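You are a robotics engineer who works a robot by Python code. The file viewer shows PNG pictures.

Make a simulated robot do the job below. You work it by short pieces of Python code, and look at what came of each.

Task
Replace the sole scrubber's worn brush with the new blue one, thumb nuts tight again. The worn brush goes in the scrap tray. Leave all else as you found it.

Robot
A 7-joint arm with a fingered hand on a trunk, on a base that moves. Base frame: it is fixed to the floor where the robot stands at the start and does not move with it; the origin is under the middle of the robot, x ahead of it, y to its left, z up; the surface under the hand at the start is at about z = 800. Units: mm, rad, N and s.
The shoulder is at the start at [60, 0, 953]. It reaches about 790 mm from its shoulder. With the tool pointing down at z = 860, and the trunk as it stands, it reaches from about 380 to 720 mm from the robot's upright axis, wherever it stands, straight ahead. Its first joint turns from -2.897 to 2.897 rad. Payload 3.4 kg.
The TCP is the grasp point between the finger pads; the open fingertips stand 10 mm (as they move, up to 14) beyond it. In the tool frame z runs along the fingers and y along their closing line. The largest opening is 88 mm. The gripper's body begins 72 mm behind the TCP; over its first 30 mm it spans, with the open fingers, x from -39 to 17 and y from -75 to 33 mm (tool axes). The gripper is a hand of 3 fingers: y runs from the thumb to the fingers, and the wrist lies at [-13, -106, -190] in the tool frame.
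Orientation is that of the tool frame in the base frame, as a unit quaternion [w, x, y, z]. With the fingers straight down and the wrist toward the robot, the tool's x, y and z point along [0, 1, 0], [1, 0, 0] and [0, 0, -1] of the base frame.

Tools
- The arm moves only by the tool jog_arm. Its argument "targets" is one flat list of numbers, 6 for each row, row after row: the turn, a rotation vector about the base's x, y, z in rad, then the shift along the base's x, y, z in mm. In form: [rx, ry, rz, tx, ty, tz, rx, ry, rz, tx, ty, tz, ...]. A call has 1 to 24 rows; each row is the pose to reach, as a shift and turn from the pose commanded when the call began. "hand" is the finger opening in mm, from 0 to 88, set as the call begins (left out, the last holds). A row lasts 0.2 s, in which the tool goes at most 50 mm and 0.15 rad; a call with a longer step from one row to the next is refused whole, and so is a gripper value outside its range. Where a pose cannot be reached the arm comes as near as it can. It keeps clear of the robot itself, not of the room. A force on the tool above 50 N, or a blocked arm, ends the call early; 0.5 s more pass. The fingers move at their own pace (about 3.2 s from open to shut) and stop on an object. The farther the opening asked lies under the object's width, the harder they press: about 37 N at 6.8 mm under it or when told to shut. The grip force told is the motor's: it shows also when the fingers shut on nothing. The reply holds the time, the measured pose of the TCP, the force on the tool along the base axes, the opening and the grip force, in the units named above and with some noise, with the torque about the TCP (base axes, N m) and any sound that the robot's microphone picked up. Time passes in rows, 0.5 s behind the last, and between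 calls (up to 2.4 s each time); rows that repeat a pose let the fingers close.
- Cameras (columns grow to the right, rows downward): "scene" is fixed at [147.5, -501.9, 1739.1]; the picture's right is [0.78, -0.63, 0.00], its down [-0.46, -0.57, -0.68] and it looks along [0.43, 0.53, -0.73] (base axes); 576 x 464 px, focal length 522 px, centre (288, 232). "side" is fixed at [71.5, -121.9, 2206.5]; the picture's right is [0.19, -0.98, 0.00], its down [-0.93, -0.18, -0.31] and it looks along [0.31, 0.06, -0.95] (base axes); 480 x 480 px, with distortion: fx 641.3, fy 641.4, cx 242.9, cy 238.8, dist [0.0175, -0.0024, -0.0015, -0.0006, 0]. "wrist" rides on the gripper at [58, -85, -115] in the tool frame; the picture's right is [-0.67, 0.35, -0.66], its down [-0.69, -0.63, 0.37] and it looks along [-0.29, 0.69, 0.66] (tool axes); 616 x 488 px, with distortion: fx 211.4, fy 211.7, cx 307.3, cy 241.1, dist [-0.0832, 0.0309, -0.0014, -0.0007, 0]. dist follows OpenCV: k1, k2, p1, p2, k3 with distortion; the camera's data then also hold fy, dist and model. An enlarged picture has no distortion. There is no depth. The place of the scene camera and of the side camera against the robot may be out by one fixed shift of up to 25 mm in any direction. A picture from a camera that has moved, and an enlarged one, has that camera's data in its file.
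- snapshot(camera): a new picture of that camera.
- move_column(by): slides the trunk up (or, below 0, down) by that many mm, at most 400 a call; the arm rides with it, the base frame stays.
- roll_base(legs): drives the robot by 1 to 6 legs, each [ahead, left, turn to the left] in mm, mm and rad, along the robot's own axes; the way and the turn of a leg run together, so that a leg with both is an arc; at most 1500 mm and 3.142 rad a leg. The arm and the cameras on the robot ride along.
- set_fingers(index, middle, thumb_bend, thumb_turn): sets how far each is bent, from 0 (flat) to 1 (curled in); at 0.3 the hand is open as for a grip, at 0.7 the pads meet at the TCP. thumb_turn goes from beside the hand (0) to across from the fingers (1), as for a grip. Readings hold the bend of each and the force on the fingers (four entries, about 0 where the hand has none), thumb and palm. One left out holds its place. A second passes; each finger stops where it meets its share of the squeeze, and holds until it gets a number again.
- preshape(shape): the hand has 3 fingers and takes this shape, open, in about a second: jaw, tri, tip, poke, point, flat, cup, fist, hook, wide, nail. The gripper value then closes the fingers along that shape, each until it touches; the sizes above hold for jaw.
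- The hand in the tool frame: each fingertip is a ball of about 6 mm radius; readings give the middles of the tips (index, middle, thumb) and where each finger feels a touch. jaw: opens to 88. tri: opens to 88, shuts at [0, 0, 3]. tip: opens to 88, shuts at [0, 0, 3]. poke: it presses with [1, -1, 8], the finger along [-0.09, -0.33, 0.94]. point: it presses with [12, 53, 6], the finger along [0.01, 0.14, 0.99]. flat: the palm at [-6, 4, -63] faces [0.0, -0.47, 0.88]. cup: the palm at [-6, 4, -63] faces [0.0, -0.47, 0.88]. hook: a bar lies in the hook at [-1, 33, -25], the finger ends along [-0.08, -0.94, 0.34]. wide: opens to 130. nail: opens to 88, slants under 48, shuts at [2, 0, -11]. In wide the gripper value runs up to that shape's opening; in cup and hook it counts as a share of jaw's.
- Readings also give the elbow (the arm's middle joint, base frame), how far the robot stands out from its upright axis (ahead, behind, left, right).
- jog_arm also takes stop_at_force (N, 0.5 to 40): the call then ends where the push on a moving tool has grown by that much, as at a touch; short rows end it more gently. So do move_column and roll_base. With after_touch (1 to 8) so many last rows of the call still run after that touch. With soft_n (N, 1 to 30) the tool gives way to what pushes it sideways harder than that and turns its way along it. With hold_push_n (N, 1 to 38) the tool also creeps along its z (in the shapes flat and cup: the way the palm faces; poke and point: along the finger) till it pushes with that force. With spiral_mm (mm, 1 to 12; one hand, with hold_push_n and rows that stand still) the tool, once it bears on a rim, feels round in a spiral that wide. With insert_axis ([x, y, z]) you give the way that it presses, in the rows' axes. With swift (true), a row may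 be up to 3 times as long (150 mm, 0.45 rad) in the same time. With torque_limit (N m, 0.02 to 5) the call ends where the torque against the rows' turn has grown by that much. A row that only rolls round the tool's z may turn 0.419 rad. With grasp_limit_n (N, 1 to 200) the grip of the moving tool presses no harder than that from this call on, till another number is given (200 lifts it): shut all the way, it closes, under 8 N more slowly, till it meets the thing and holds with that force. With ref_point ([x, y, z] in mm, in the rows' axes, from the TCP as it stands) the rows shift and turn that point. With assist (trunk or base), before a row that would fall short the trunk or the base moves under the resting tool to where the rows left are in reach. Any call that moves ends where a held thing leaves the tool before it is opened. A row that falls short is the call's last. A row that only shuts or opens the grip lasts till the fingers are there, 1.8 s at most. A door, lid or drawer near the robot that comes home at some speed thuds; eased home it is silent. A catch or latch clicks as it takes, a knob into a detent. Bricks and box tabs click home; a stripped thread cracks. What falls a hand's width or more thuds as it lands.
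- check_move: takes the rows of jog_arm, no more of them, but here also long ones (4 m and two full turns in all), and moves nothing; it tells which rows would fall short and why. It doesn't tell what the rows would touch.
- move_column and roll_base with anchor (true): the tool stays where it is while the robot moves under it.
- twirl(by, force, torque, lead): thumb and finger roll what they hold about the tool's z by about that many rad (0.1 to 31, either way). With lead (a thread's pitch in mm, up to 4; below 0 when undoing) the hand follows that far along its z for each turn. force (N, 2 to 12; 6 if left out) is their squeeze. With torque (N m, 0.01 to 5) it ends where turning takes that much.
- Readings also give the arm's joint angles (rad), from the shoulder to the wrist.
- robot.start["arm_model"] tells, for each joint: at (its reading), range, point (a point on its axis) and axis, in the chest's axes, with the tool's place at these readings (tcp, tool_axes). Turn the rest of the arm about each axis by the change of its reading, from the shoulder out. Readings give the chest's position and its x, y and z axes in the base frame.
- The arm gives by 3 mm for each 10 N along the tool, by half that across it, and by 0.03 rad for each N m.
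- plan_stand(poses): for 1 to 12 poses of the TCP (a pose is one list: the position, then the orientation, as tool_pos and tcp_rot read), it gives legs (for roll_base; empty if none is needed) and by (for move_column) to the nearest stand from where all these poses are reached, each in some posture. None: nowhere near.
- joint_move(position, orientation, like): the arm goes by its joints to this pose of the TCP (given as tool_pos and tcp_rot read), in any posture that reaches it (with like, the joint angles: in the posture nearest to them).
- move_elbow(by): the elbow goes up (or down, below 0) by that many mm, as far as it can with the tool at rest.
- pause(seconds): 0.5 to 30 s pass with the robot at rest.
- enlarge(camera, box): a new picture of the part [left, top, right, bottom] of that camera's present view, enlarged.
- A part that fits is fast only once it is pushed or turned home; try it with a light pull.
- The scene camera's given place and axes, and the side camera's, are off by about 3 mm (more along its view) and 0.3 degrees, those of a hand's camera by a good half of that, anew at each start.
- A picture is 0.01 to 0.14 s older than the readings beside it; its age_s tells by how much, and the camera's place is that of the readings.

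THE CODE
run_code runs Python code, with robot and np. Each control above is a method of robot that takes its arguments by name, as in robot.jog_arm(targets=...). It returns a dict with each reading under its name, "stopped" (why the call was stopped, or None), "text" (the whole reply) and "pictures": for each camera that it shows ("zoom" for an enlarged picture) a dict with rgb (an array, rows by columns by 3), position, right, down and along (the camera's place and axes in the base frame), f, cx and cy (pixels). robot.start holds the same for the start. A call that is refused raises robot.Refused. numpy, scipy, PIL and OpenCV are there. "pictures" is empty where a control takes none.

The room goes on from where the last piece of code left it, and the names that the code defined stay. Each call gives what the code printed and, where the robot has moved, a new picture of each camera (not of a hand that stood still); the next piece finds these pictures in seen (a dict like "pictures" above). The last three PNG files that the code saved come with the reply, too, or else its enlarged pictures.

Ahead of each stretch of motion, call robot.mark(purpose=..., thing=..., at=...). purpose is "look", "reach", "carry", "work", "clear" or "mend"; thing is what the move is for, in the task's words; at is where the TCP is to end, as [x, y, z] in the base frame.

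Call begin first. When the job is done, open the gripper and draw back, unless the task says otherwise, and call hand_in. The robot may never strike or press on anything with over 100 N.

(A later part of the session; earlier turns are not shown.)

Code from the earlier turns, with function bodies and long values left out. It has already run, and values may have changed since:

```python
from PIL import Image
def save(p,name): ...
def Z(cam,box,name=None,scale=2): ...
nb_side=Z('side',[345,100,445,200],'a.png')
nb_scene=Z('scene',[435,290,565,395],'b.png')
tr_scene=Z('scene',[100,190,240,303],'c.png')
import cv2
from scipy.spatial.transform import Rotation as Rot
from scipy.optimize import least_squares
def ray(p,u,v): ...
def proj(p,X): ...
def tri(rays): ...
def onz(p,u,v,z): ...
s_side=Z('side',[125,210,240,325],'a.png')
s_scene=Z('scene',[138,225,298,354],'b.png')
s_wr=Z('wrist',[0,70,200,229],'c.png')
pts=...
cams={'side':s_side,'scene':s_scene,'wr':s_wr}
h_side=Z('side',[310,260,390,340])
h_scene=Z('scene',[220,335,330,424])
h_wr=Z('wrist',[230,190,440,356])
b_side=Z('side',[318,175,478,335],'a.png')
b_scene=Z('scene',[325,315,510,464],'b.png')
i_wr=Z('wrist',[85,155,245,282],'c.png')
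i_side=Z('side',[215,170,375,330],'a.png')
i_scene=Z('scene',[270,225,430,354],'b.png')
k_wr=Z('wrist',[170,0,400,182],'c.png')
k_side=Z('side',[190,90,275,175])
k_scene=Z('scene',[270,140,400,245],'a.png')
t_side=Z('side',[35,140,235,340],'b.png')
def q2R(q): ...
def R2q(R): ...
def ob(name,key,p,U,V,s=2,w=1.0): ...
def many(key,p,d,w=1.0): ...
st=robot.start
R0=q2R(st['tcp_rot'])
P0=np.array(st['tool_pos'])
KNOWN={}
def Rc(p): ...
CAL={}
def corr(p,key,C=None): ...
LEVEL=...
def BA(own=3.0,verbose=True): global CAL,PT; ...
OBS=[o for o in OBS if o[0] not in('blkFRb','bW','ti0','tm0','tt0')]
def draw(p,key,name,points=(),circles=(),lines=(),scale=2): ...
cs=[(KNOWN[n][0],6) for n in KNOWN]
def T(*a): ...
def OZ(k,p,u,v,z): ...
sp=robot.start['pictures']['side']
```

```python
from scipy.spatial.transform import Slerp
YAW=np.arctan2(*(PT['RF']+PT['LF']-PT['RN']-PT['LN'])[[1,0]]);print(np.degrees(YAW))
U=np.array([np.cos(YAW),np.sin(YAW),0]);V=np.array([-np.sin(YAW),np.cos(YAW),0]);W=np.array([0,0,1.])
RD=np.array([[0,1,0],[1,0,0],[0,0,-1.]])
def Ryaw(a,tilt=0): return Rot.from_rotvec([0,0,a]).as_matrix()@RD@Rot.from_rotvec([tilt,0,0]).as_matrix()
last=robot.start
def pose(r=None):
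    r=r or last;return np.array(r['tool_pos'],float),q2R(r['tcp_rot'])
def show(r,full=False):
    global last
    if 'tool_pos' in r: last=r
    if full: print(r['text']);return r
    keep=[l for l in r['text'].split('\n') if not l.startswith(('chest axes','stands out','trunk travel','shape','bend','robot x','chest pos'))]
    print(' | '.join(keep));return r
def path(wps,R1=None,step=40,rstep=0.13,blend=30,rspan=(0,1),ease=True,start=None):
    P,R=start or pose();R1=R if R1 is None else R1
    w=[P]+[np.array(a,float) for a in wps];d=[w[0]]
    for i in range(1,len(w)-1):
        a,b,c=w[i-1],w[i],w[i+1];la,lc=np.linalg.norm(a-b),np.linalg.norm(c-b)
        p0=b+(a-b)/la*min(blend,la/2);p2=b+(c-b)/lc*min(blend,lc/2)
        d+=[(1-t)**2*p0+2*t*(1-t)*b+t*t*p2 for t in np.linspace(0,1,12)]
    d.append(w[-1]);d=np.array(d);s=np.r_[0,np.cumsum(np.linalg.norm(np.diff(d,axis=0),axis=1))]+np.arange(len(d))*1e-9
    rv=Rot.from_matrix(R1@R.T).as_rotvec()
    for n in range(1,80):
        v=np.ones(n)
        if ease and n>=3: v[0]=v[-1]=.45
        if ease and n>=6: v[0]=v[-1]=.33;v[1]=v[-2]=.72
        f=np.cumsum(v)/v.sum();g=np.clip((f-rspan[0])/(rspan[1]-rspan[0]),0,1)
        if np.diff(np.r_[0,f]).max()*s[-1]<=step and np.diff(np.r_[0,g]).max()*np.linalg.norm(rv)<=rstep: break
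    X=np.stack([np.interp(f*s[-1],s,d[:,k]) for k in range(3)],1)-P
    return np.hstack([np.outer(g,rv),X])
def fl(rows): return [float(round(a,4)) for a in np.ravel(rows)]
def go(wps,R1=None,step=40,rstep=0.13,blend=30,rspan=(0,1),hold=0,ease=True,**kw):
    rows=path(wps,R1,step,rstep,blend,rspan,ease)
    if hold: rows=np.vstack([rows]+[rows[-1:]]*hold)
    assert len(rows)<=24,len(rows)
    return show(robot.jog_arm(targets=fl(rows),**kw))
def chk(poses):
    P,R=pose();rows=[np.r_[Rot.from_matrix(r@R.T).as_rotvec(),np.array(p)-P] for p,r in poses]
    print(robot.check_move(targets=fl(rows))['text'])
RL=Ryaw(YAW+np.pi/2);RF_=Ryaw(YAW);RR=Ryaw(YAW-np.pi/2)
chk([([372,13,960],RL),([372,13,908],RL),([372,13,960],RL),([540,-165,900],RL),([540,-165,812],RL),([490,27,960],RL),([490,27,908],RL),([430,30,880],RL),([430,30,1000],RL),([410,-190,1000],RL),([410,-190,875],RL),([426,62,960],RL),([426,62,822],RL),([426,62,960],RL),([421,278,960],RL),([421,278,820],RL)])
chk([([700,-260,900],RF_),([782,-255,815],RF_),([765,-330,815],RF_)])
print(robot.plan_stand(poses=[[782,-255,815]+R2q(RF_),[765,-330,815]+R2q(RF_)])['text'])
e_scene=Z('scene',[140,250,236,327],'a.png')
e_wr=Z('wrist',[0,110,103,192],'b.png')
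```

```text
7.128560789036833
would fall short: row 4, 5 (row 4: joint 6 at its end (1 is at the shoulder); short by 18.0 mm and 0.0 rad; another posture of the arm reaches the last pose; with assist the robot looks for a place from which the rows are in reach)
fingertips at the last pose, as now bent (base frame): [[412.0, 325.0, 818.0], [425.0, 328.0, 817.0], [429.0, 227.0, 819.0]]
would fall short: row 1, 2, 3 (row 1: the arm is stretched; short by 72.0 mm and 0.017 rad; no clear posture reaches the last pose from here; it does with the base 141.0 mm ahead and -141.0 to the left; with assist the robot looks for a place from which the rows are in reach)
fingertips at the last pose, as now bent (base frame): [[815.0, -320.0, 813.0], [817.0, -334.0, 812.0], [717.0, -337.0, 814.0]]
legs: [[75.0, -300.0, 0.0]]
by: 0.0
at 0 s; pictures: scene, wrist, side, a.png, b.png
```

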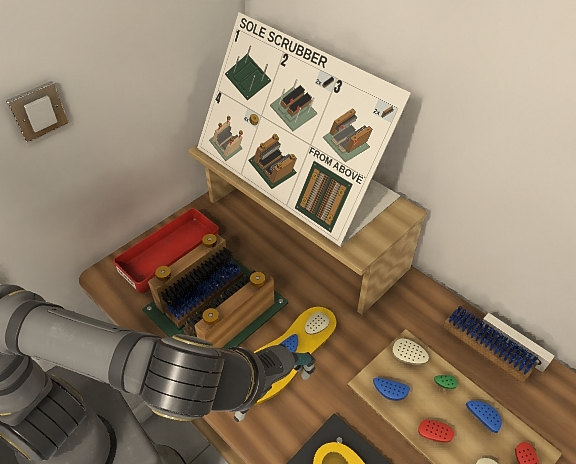

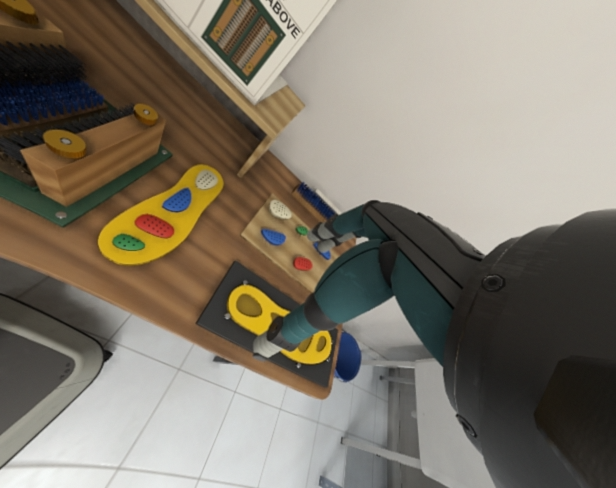

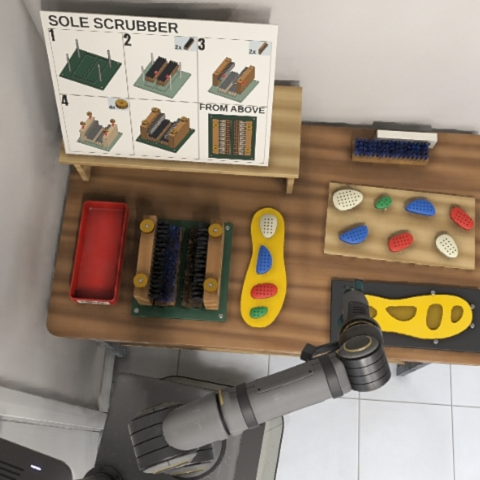

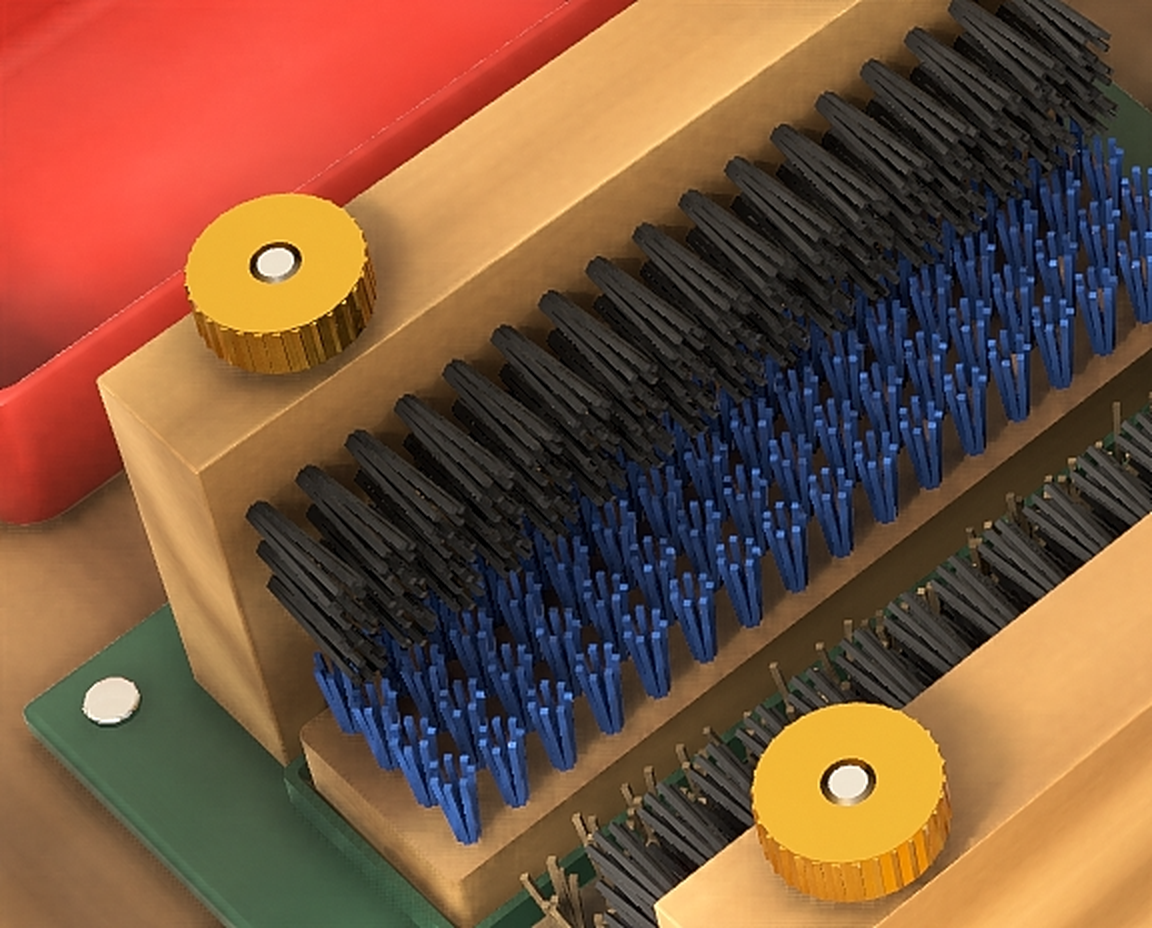

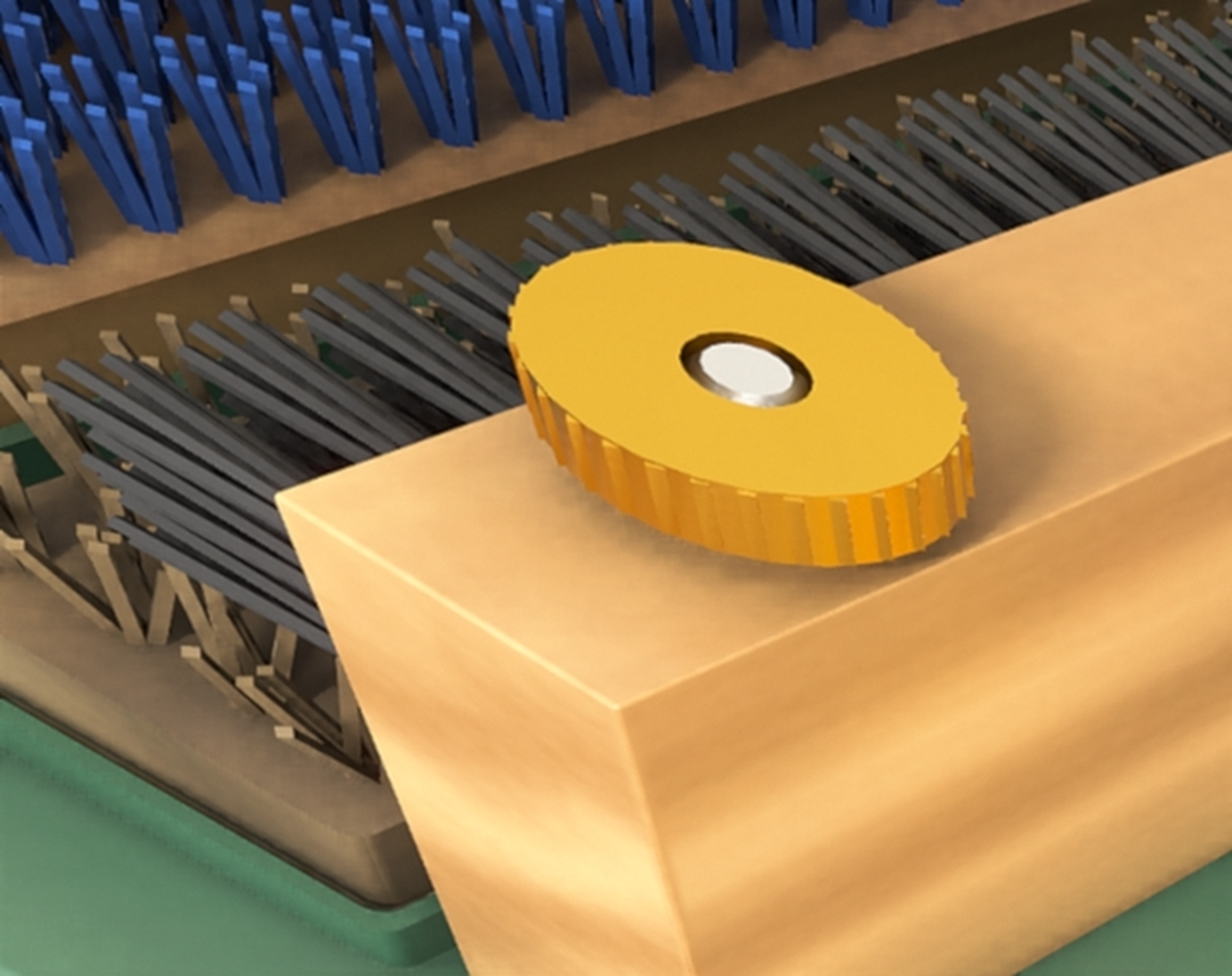

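```python
RN_=Ryaw(YAW)
chk([([372,13,950],RN_),([372,13,908],RN_),([372,13,908],Ryaw(YAW+.7)),([372,13,908],Ryaw(YAW-.7)),([372,13,950],RN_),([515,-167,900],RN_),([515,-167,812],RN_),([490,27,960],RN_),([490,27,908],RN_),([490,27,908],Ryaw(YAW+.7)),([490,27,908],Ryaw(YAW-.7)),([574,-160,812],RN_)])
rows=path([[372.4,12.6,1000],[372.4,12.6,945]],RN_,blend=50)
c=robot.check_move(targets=fl(rows))['text'];print(len(rows),c)
```

```text
every row is in reach
fingertips at the last pose, as now bent (base frame): [[624.0, -150.0, 810.0], [626.0, -164.0, 809.0], [526.0, -167.0, 811.0]]
11 every row is in reach
fingertips at the last pose, as now bent (base frame): [[422.0, 23.0, 943.0], [425.0, 9.0, 942.0], [324.0, 5.0, 944.0]]
at 0 s; pictures: scene, wrist, side
```

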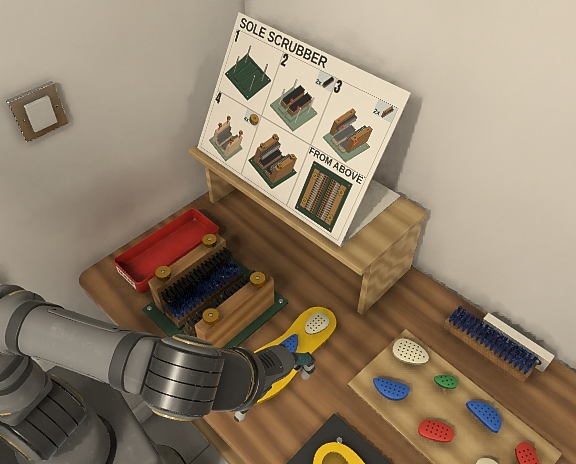

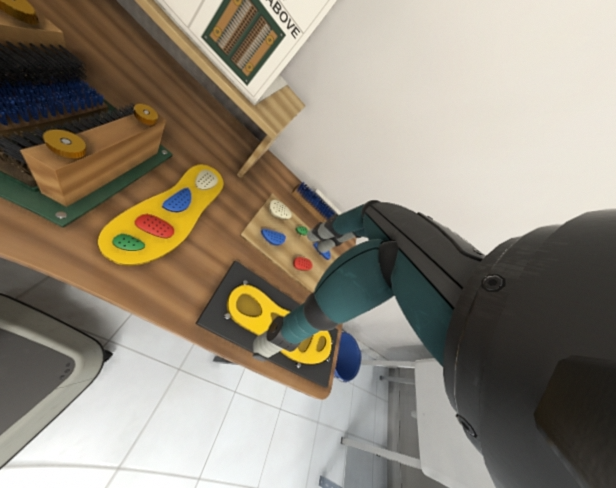

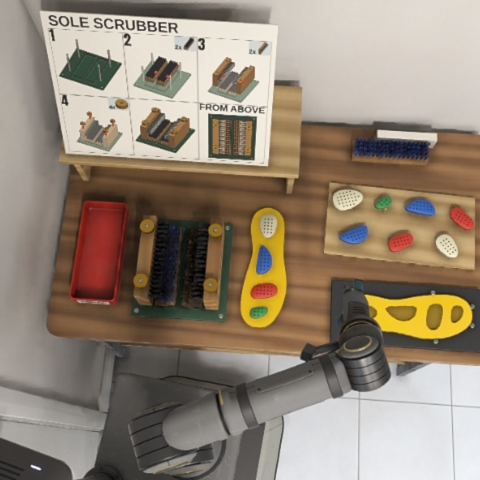

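```python
robot.mark(purpose='reach',thing='near thumb nut',at=[372,13,910])
show(robot.preshape(shape='tip'))
go([[372.4,12.6,1000],[372.4,12.6,942]],RN_,blend=50,hand=44)
def around(cam,X,w,name=None):
    p=robot.snapshot(camera=cam)['pictures'][cam]
    u,v=proj(corr(p,cam),X);H,Wd=p['rgb'].shape[:2];h=w*H/Wd
    l=min(max(u-w/2,0),Wd-w);t=min(max(v-h/2,0),H-h)
    return Z(cam,[int(round(a)) for a in (l,t,l+w,t+h)],name)
w1a=around('wrist',PT['RN']+[20,0,15],200,'a.png')
w1b=around('wrist',(PT['LN']+PT['LF'])/2,260,'b.png')
c1=around('scene',PT['RN']+[0,0,40],110,'c.png')
```

```text
t: 0.9 | tool_pos: [317.9, -244.4, 1095.4] | tcp_rot: [0.0, 0.707, 0.707, 0.001] | force: [-0.1, -0.7, 0.4] | moment: [0.01, 0.0, 0.01] | grip_width: 87.8 | gripper_force: 0.1 | finger forces: [0.0, 0.0, 0.0, 0.0, 0.1, 0.0] | fingertips: [[1.2, 49.6, 1.8], [-6.8, -3.4, -34.9], [-0.5, -50.1, 0.6]] | joint angles: [1.208, -0.15, 0.15, 1.604, 0.588, 1.367, -1.082] | elbow: [59.2, 9.7, 1214.9]
t: 5.4 | tool_pos: [371.8, 11.3, 940.7] | tcp_rot: [0.003, 0.662, 0.75, -0.001] | force: [0.7, 0.0, -0.5] | moment: [-0.03, -0.02, -0.02] | grip_width: 42.5 | gripper_force: 0.0 | finger forces: [0.0, 0.1, 0.0, 0.1, 0.1, 0.0] | fingertips: [[0.2, 28.2, 2.5], [-6.4, -3.4, -39.7], [-1.6, -28.5, 3.2]] | joint angles: [0.429, -0.527, 0.278, 2.395, 0.485, 0.672, -0.562] | elbow: [-29.1, 50.0, 1196.0] | joints allow a turn about the tool's z of: [0.175, -2.967]
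at 5 s; pictures: scene, wrist, side, a.png, b.png, c.png
```

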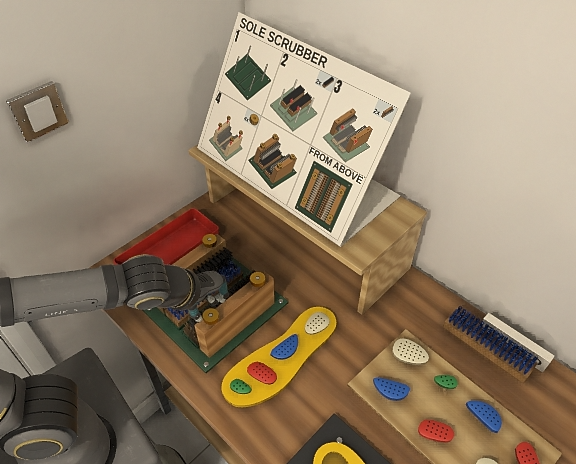

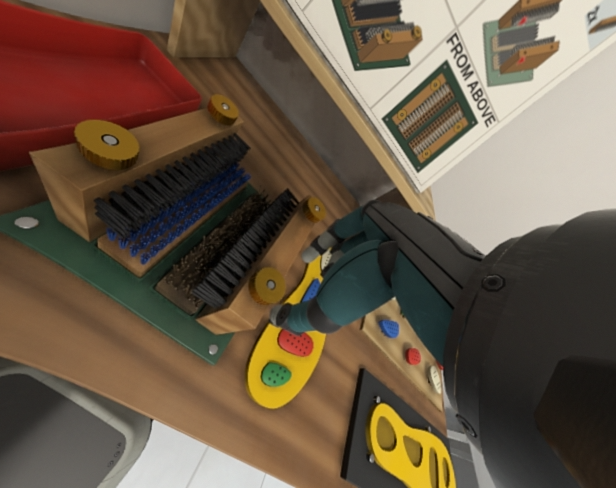

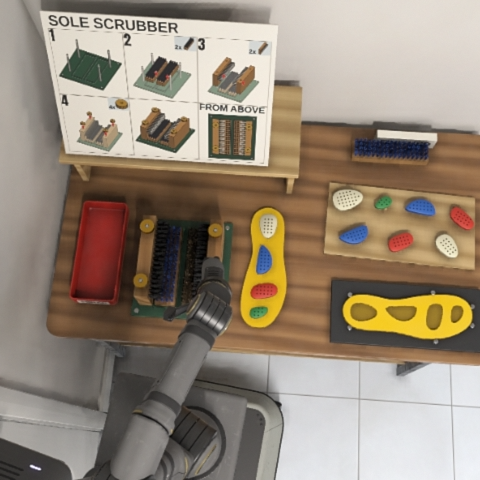

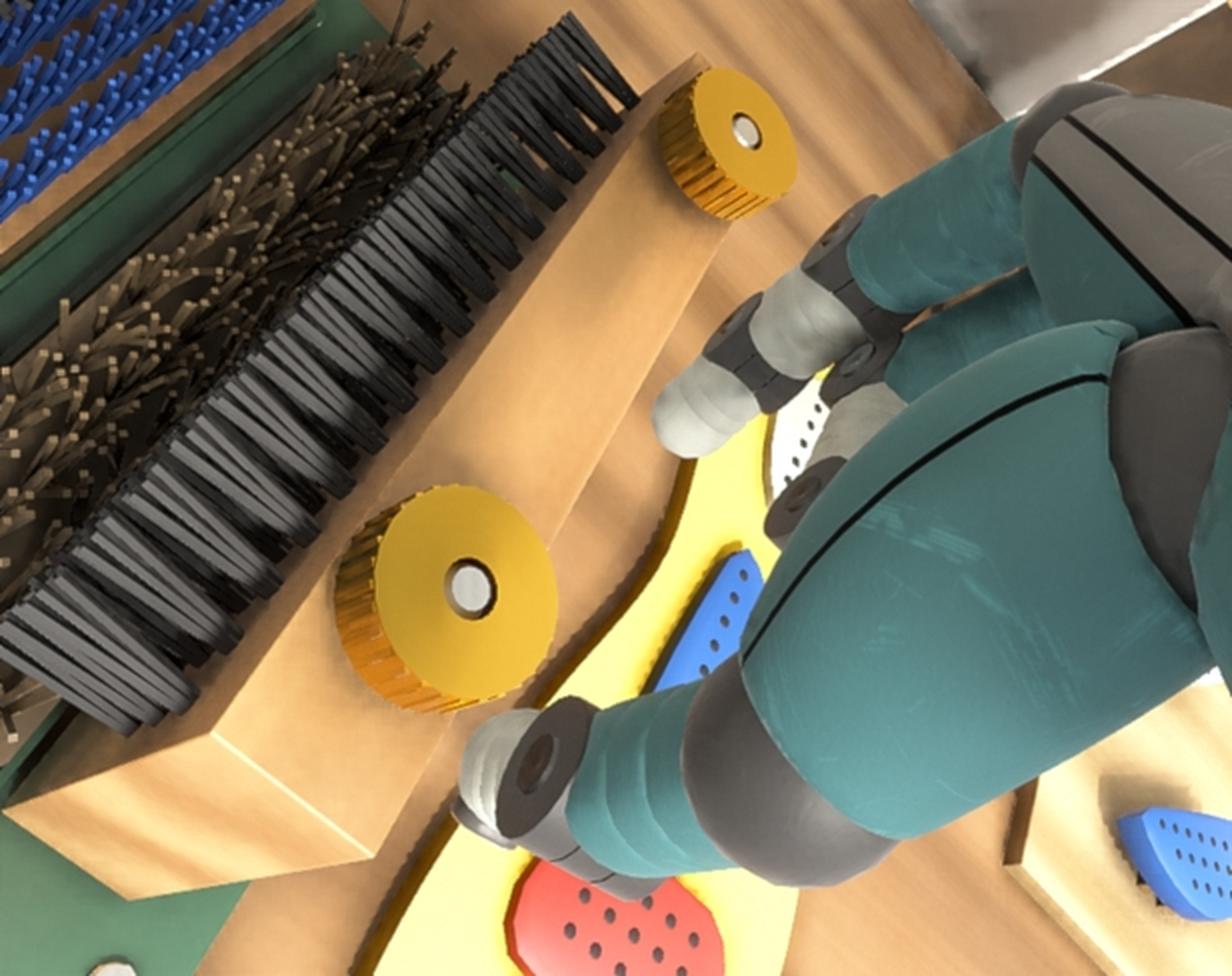

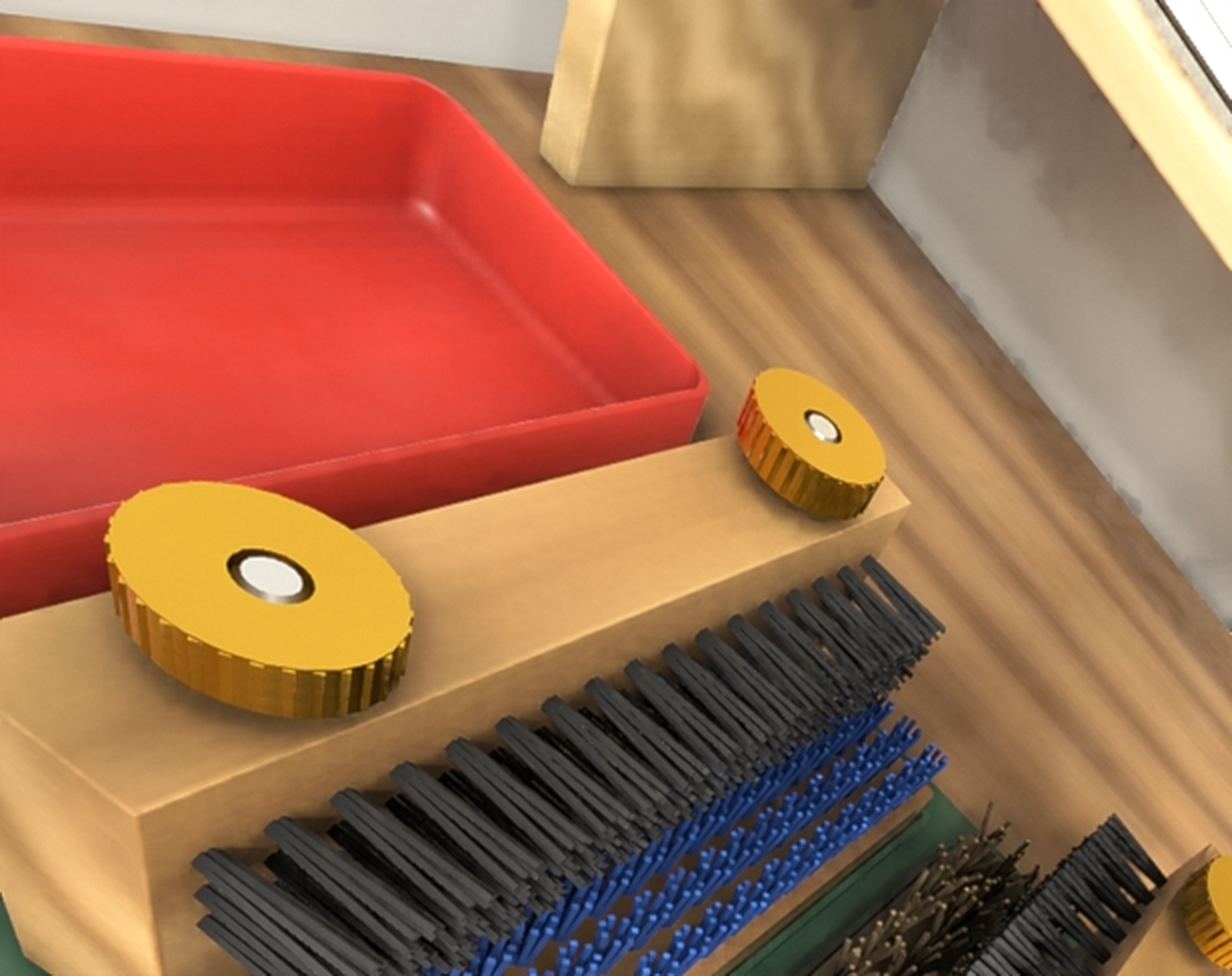

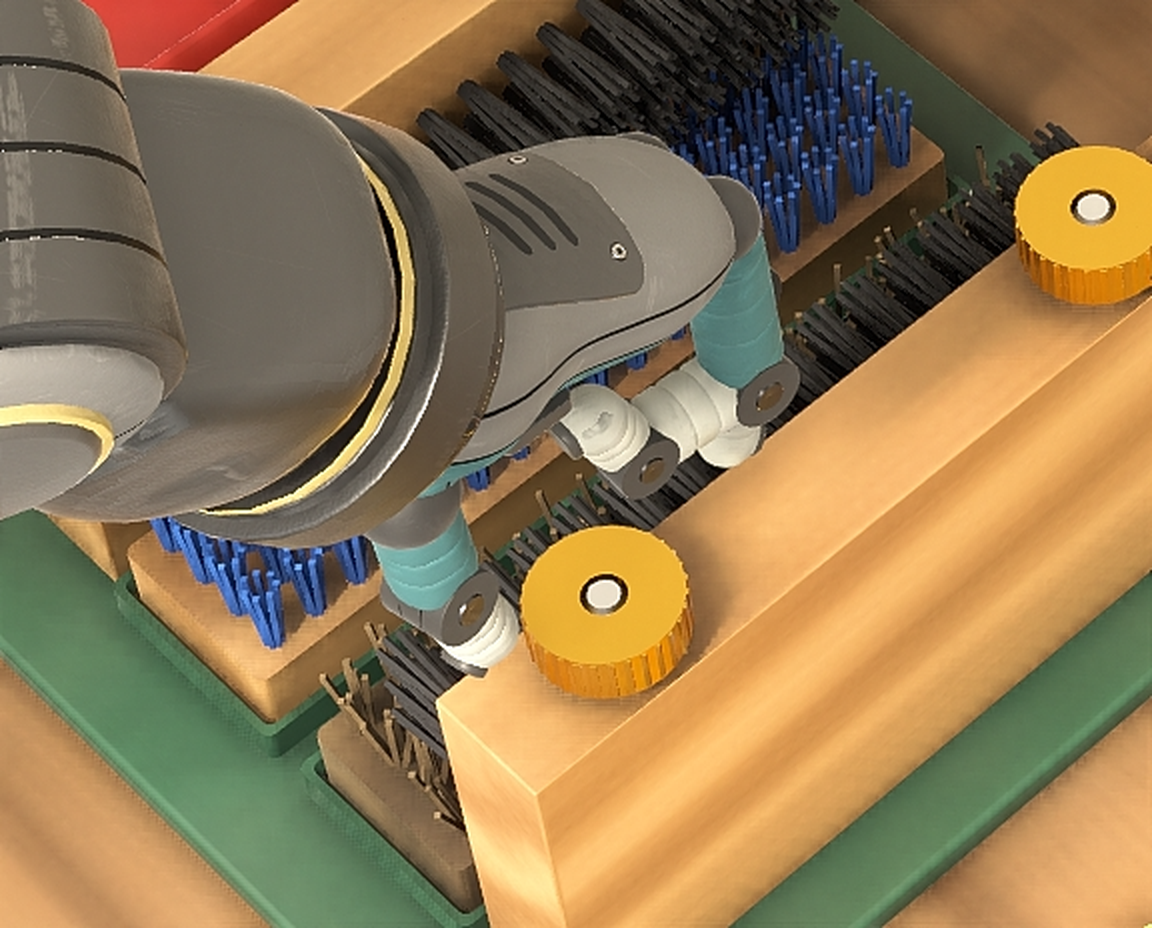

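```python
r=robot.snapshot(camera='wrist');print(r['text'],{a:b for a,b in r['pictures']['wrist'].items() if a!='rgb'})
P1,R1=pose()
for p in (w1a,w1b,r['pictures']['wrist']): print(R1.T@(p['position']-P1), Rot.from_matrix(R1.T@Rc(p)).as_rotvec())
print(R0.T@(s_wr['position']-P0), Rot.from_matrix(R0.T@Rc(s_wr)).as_rotvec())
w1c=Z('wrist',[190,290,340,409],'a.png')
w1d=Z('wrist',[360,55,510,174],'b.png')
w1e=Z('wrist',[5,165,235,347],'c.png')
```

```text
taken {'position': array([ 280.7,   58.2, 1057.3]), 'right': array([ 0.428, -0.618,  0.659]), 'down': array([-0.54 , -0.76 , -0.363]), 'along': array([ 0.725, -0.201, -0.659]), 'f': 211.4, 'cx': 307.3, 'cy': 241.1, 'fy': 211.7, 'dist': array([-0.083,  0.031, -0.001, -0.001,  0.   ]), 'model': 'radial', 'age_s': 0.125}
[  57.168  -84.283 -117.143] [-0.725  0.816  2.284]
[  57.168  -84.283 -117.143] [-0.725  0.816  2.284]
[  57.168  -84.283 -117.143] [-0.725  0.816  2.284]
[  56.163  -83.837 -115.039] [-0.727  0.816  2.283]
at 5 s; pictures: a.png, b.png, c.png
```

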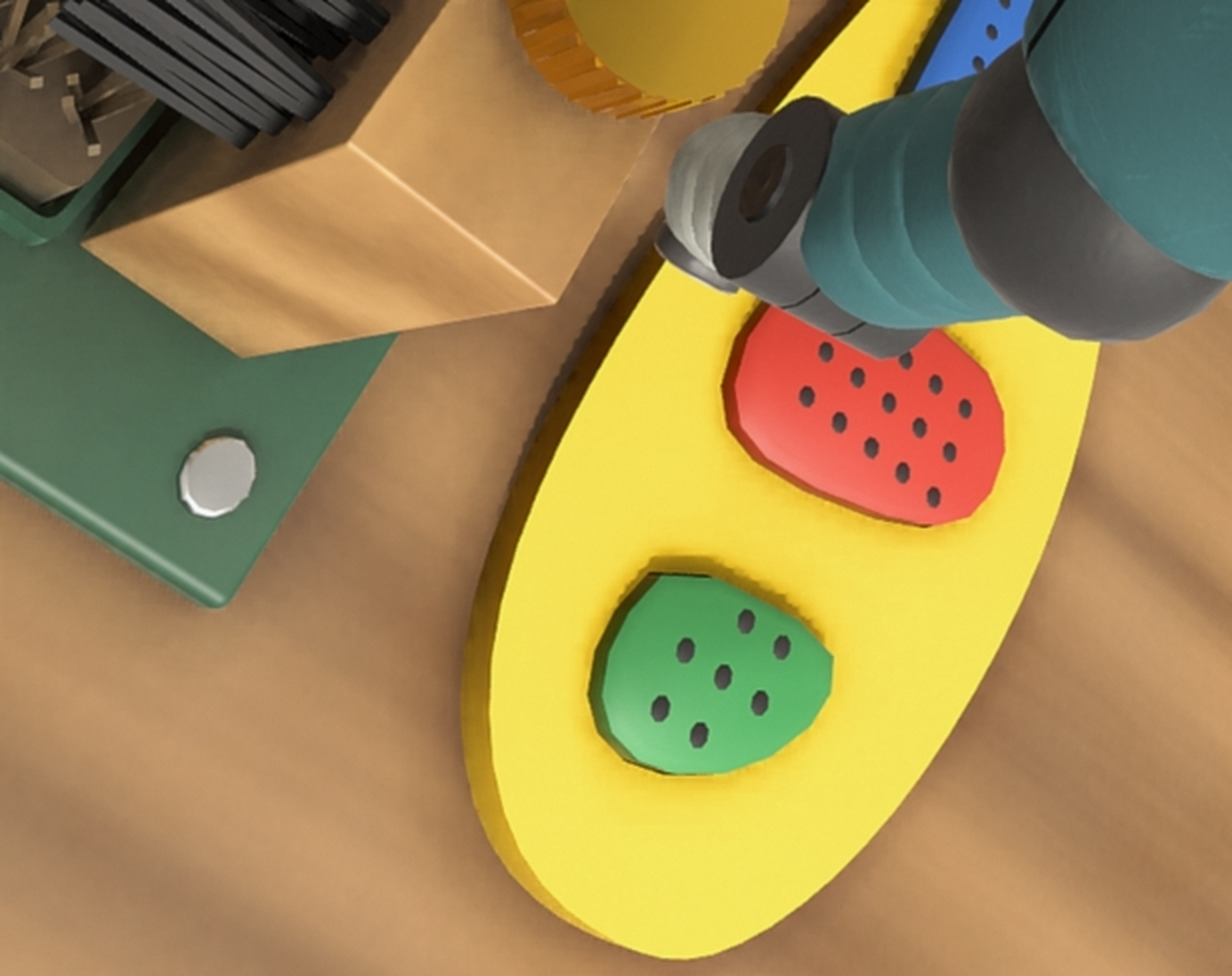

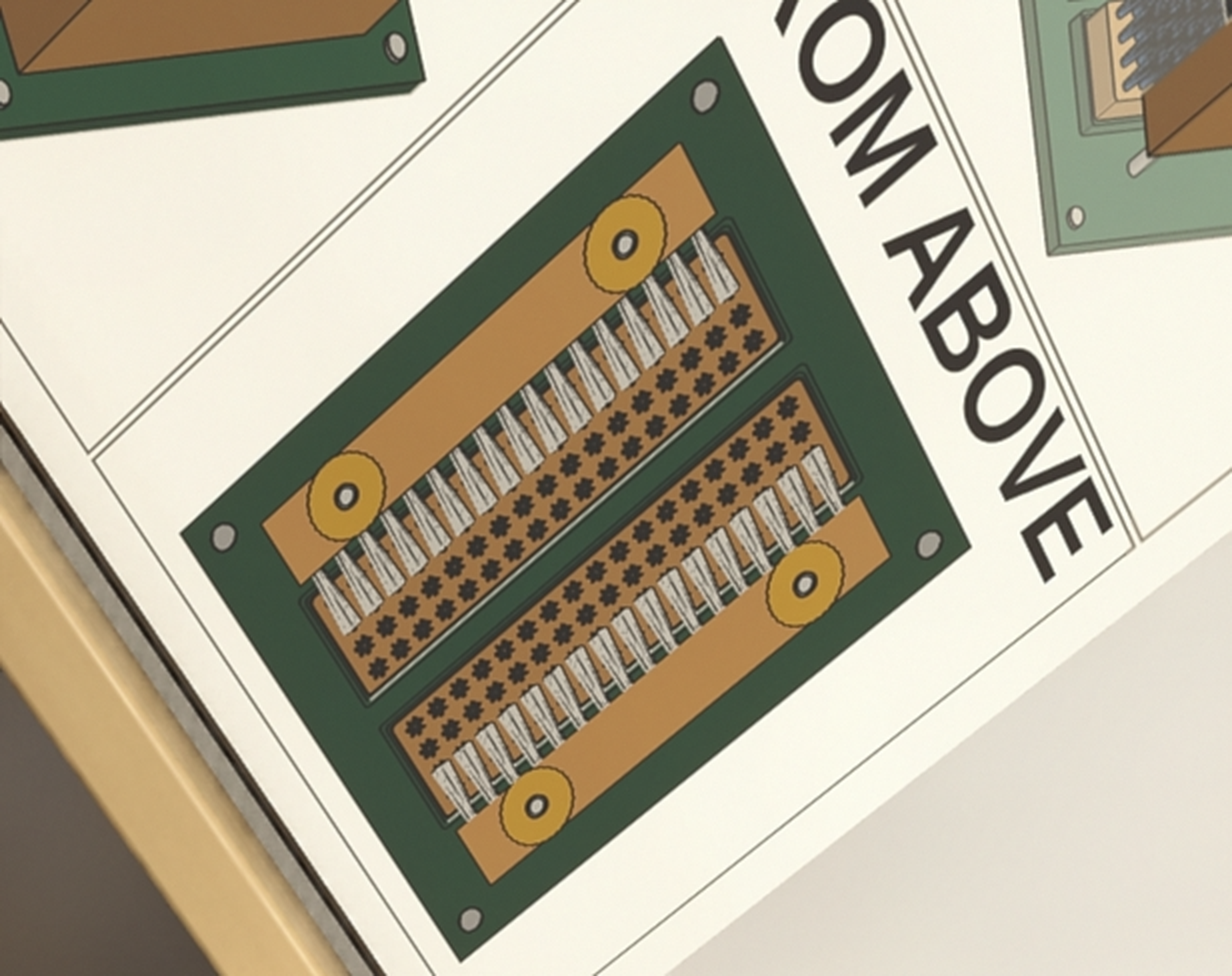

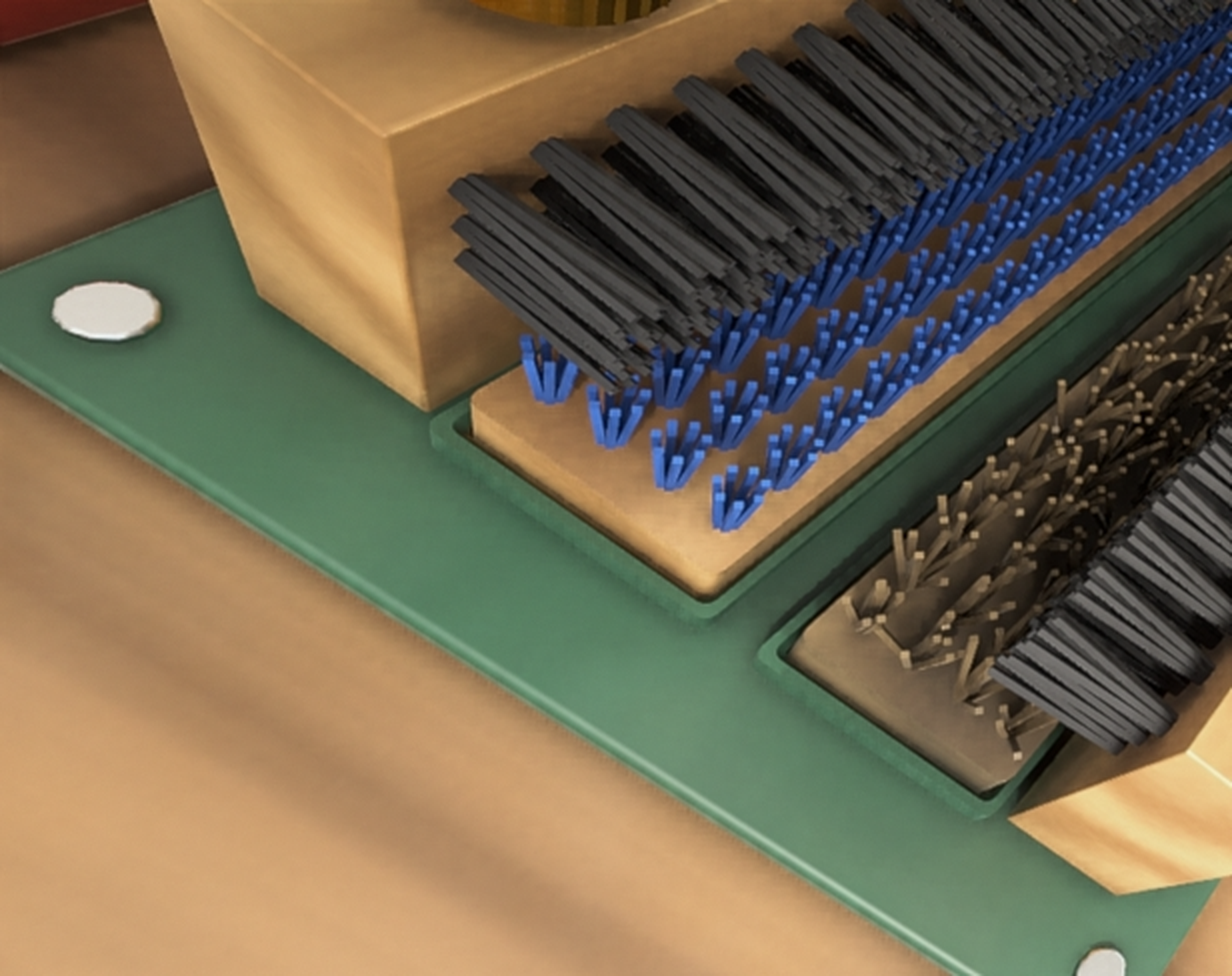

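```python
pw=last['pictures']['wrist']
print(R1.T@(pw['position']-P1), Rot.from_matrix(R1.T@Rc(pw)).as_rotvec())
many('w1',w1a,{'RN':(471.5,588),'RF':(745,131)})
many('w1',w1a,{'blkNL':(213,733),'blkNR':(374,856),'blkNLb':(4,808),'blkNRb':(129,900)},w=.5)
many('w1',w1b,{'LN':(271.5,576),'LF':(822,425)})
many('w1',w1b,{'LblkNR':(137,813),'LblkFR':(910,503)},w=.5)
many('w1',w1c,{'scrNR':(218.5,475),'iG':(723,677),'iR':(889,402.5)})
many('w1',w1d,{'kBL':(224,537),'kBR':(470.5,919),'kTR':(929.5,544),'kn1':(346,496),'kn2':(536.5,806),'kn3':(805,583)})
many('w1',w1e,{'scrNL':(106,309.5)})
many('scene',c1,{'hs1b':(517,159),'hs2b':(618,251)})
BA(verbose=['RN','RF','LN','LF','scrFR','scrNR','blkNR','blkNL','blkNRb','blkNLb','bG','hs1','hs2'])
CT_p=R0.T@(s_wr['position']-P0);CT_R=R0.T@Rc(s_wr)
def now():
    p=robot.snapshot(camera='wrist')['pictures']['wrist']
    R=Rc(p)@CT_R.T;return p['position']-R@CT_p,R
Pn,Rn=now();print(Pn,R2q(Rn))
for n in('hs1','hs2'):
    t=R0.T@(PT[n]-P0);print(t,proj(corr(c1,'scene'),Pn+Rn@t)*2)
draw(c1,'scene','a.png',circles=[(Pn+Rn@np.array(t),6) for t in last['fingertips']])
draw(w1a,'w1','b.png',circles=[(Pn+Rn@np.array(t),6) for t in last['fingertips']])
```

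```text
Traceback (most recent call last):
  File "code16", line 1, in <module>
    pw=last['pictures']['wrist']
       ~~~~~~~~~~~~~~~~^^^^^^^^^
KeyError: 'wrist'
at 5 s; pictures: none, as the robot has not moved
```

```python
many('w1',w1a,{'RN':(471.5,588),'RF':(745,131)})
many('w1',w1a,{'blkNL':(213,733),'blkNR':(374,856),'blkNLb':(4,808),'blkNRb':(129,900)},w=.5)
many('w1',w1b,{'LN':(271.5,576),'LF':(822,425)})
many('w1',w1b,{'LblkNR':(137,813),'LblkFR':(910,503)},w=.5)
many('w1',w1c,{'scrNR':(218.5,475),'iG':(723,677),'iR':(889,402.5)})
many('w1',w1d,{'kBL':(224,537),'kBR':(470.5,919),'kTR':(929.5,544),'kn1':(346,496),'kn2':(536.5,806),'kn3':(805,583)})
many('w1',w1e,{'scrNL':(106,309.5)})
many('scene',c1,{'hs1b':(517,159),'hs2b':(618,251)})
BA(verbose=['RN','RF','LN','LF','scrFR','scrNR','blkNR','blkNL','blkNRb','blkNLb','bG','hs1','hs2'])
CT_p=R0.T@(s_wr['position']-P0);CT_R=R0.T@Rc(s_wr)
def now():
    p=robot.snapshot(camera='wrist')['pictures']['wrist']
    R=Rc(p)@CT_R.T;return p['position']-R@CT_p,R
Pn,Rn=now();print(Pn,R2q(Rn))
for n in('hs1','hs2'):
    t=R0.T@(PT[n]-P0);print(t,proj(corr(c1,'scene'),Pn+Rn@t)*2)
draw(c1,'scene','a.png',circles=[(Pn+Rn@np.array(t),6) for t in last['fingertips']])
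draw(w1a,'w1','b.png',circles=[(Pn+Rn@np.array(t),6) for t in last['fingertips']])
```

```text
cost 160.15027545948007 131
shift [ 0.544 -0.116  1.897] []
side [-2.246 -1.19   2.524] [ 4.185 -0.92   1.893]
scene [ 2.798  1.02  -1.059] [-5.75   7.659  2.508]
wrist [ 7.798  0.466 -1.441] [ 1.645 -1.604  1.498]
w0 [0.193 0.258 0.029] [ 0.587 -0.806 -1.268]
w1 [-0.098 -0.52   0.23 ] [0.097 0.695 1.492]
  res blkNR side [-1.428  0.525]
  res blkFR side [0.865 0.99 ]
  res blkFL side [4.164 1.745]
  res scrNL side [1.089 0.925]
  res LblkNL side [4.116 0.605]
  res blkFR scene [-1.278 -0.089]
  res scrNL scene [-1.118 -0.817]
  res plFR scene [-0.495 -1.48 ]
  res LblkFR scene [-1.366 -0.746]
  res blkNL w0 [-0.573 -1.069]
  res blkFR w0 [ 1.199 -1.657]
  res pin w0 [-2.047  0.056]
  res blkNL w1 [1.591 0.5  ]
  res blkNR w1 [3.089 0.655]
  res blkNLb w1 [-2.475 -0.399]
  res blkNRb w1 [-1.031 -0.674]
  res LblkFR w1 [ 2.571 -1.589]
  res scrNL w1 [-4.382 -0.073]
LF [476.  170.7 918. ] [3.1 3.7 3.9]
LN [356.8 155.5 918.1] [3.  3.6 3.8]
RF [494.3  25.6 917.8] [3.1 3.7 3.9]
RN [375.   10.2 918.3] [2.9 3.6 3.8]
bG [ 667.1 -332.9  824. ] [3.5 4.2 4. ]
blkNL [343.6  19.8 903.3] [2.9 3.6 3.8]
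blkNLb [344.1  20.7 812.6] [2.9 3.6 3.9]
blkNR [347.4  -7.6 903.1] [2.9 3.6 3.8]
blkNRb [347.2  -7.  813.1] [2.9 3.7 3.9]
hs1 [ 322.  -247.2 1200.4] [2.8 3.9 4.2]
hs2 [ 321.9 -272.3 1199.1] [2.8 3.9 4.2]
scrFR [538.4  10.2 817.8] [3.2 3.8 3.8]
scrNR [334.6 -14.7 816.5] [2.9 3.6 3.8]
[371.081  12.402 942.623] [np.float64(0.0020366866497842353), np.float64(0.6619552730311773), np.float64(0.7495402439565959), np.float64(-0.0007007875548417555)]
[  -2.988    4.279 -104.869] [517.637 145.111]
[ -28.07     4.162 -103.63 ] [619.271 236.884]
at 5 s; pictures: a.png, b.png
```

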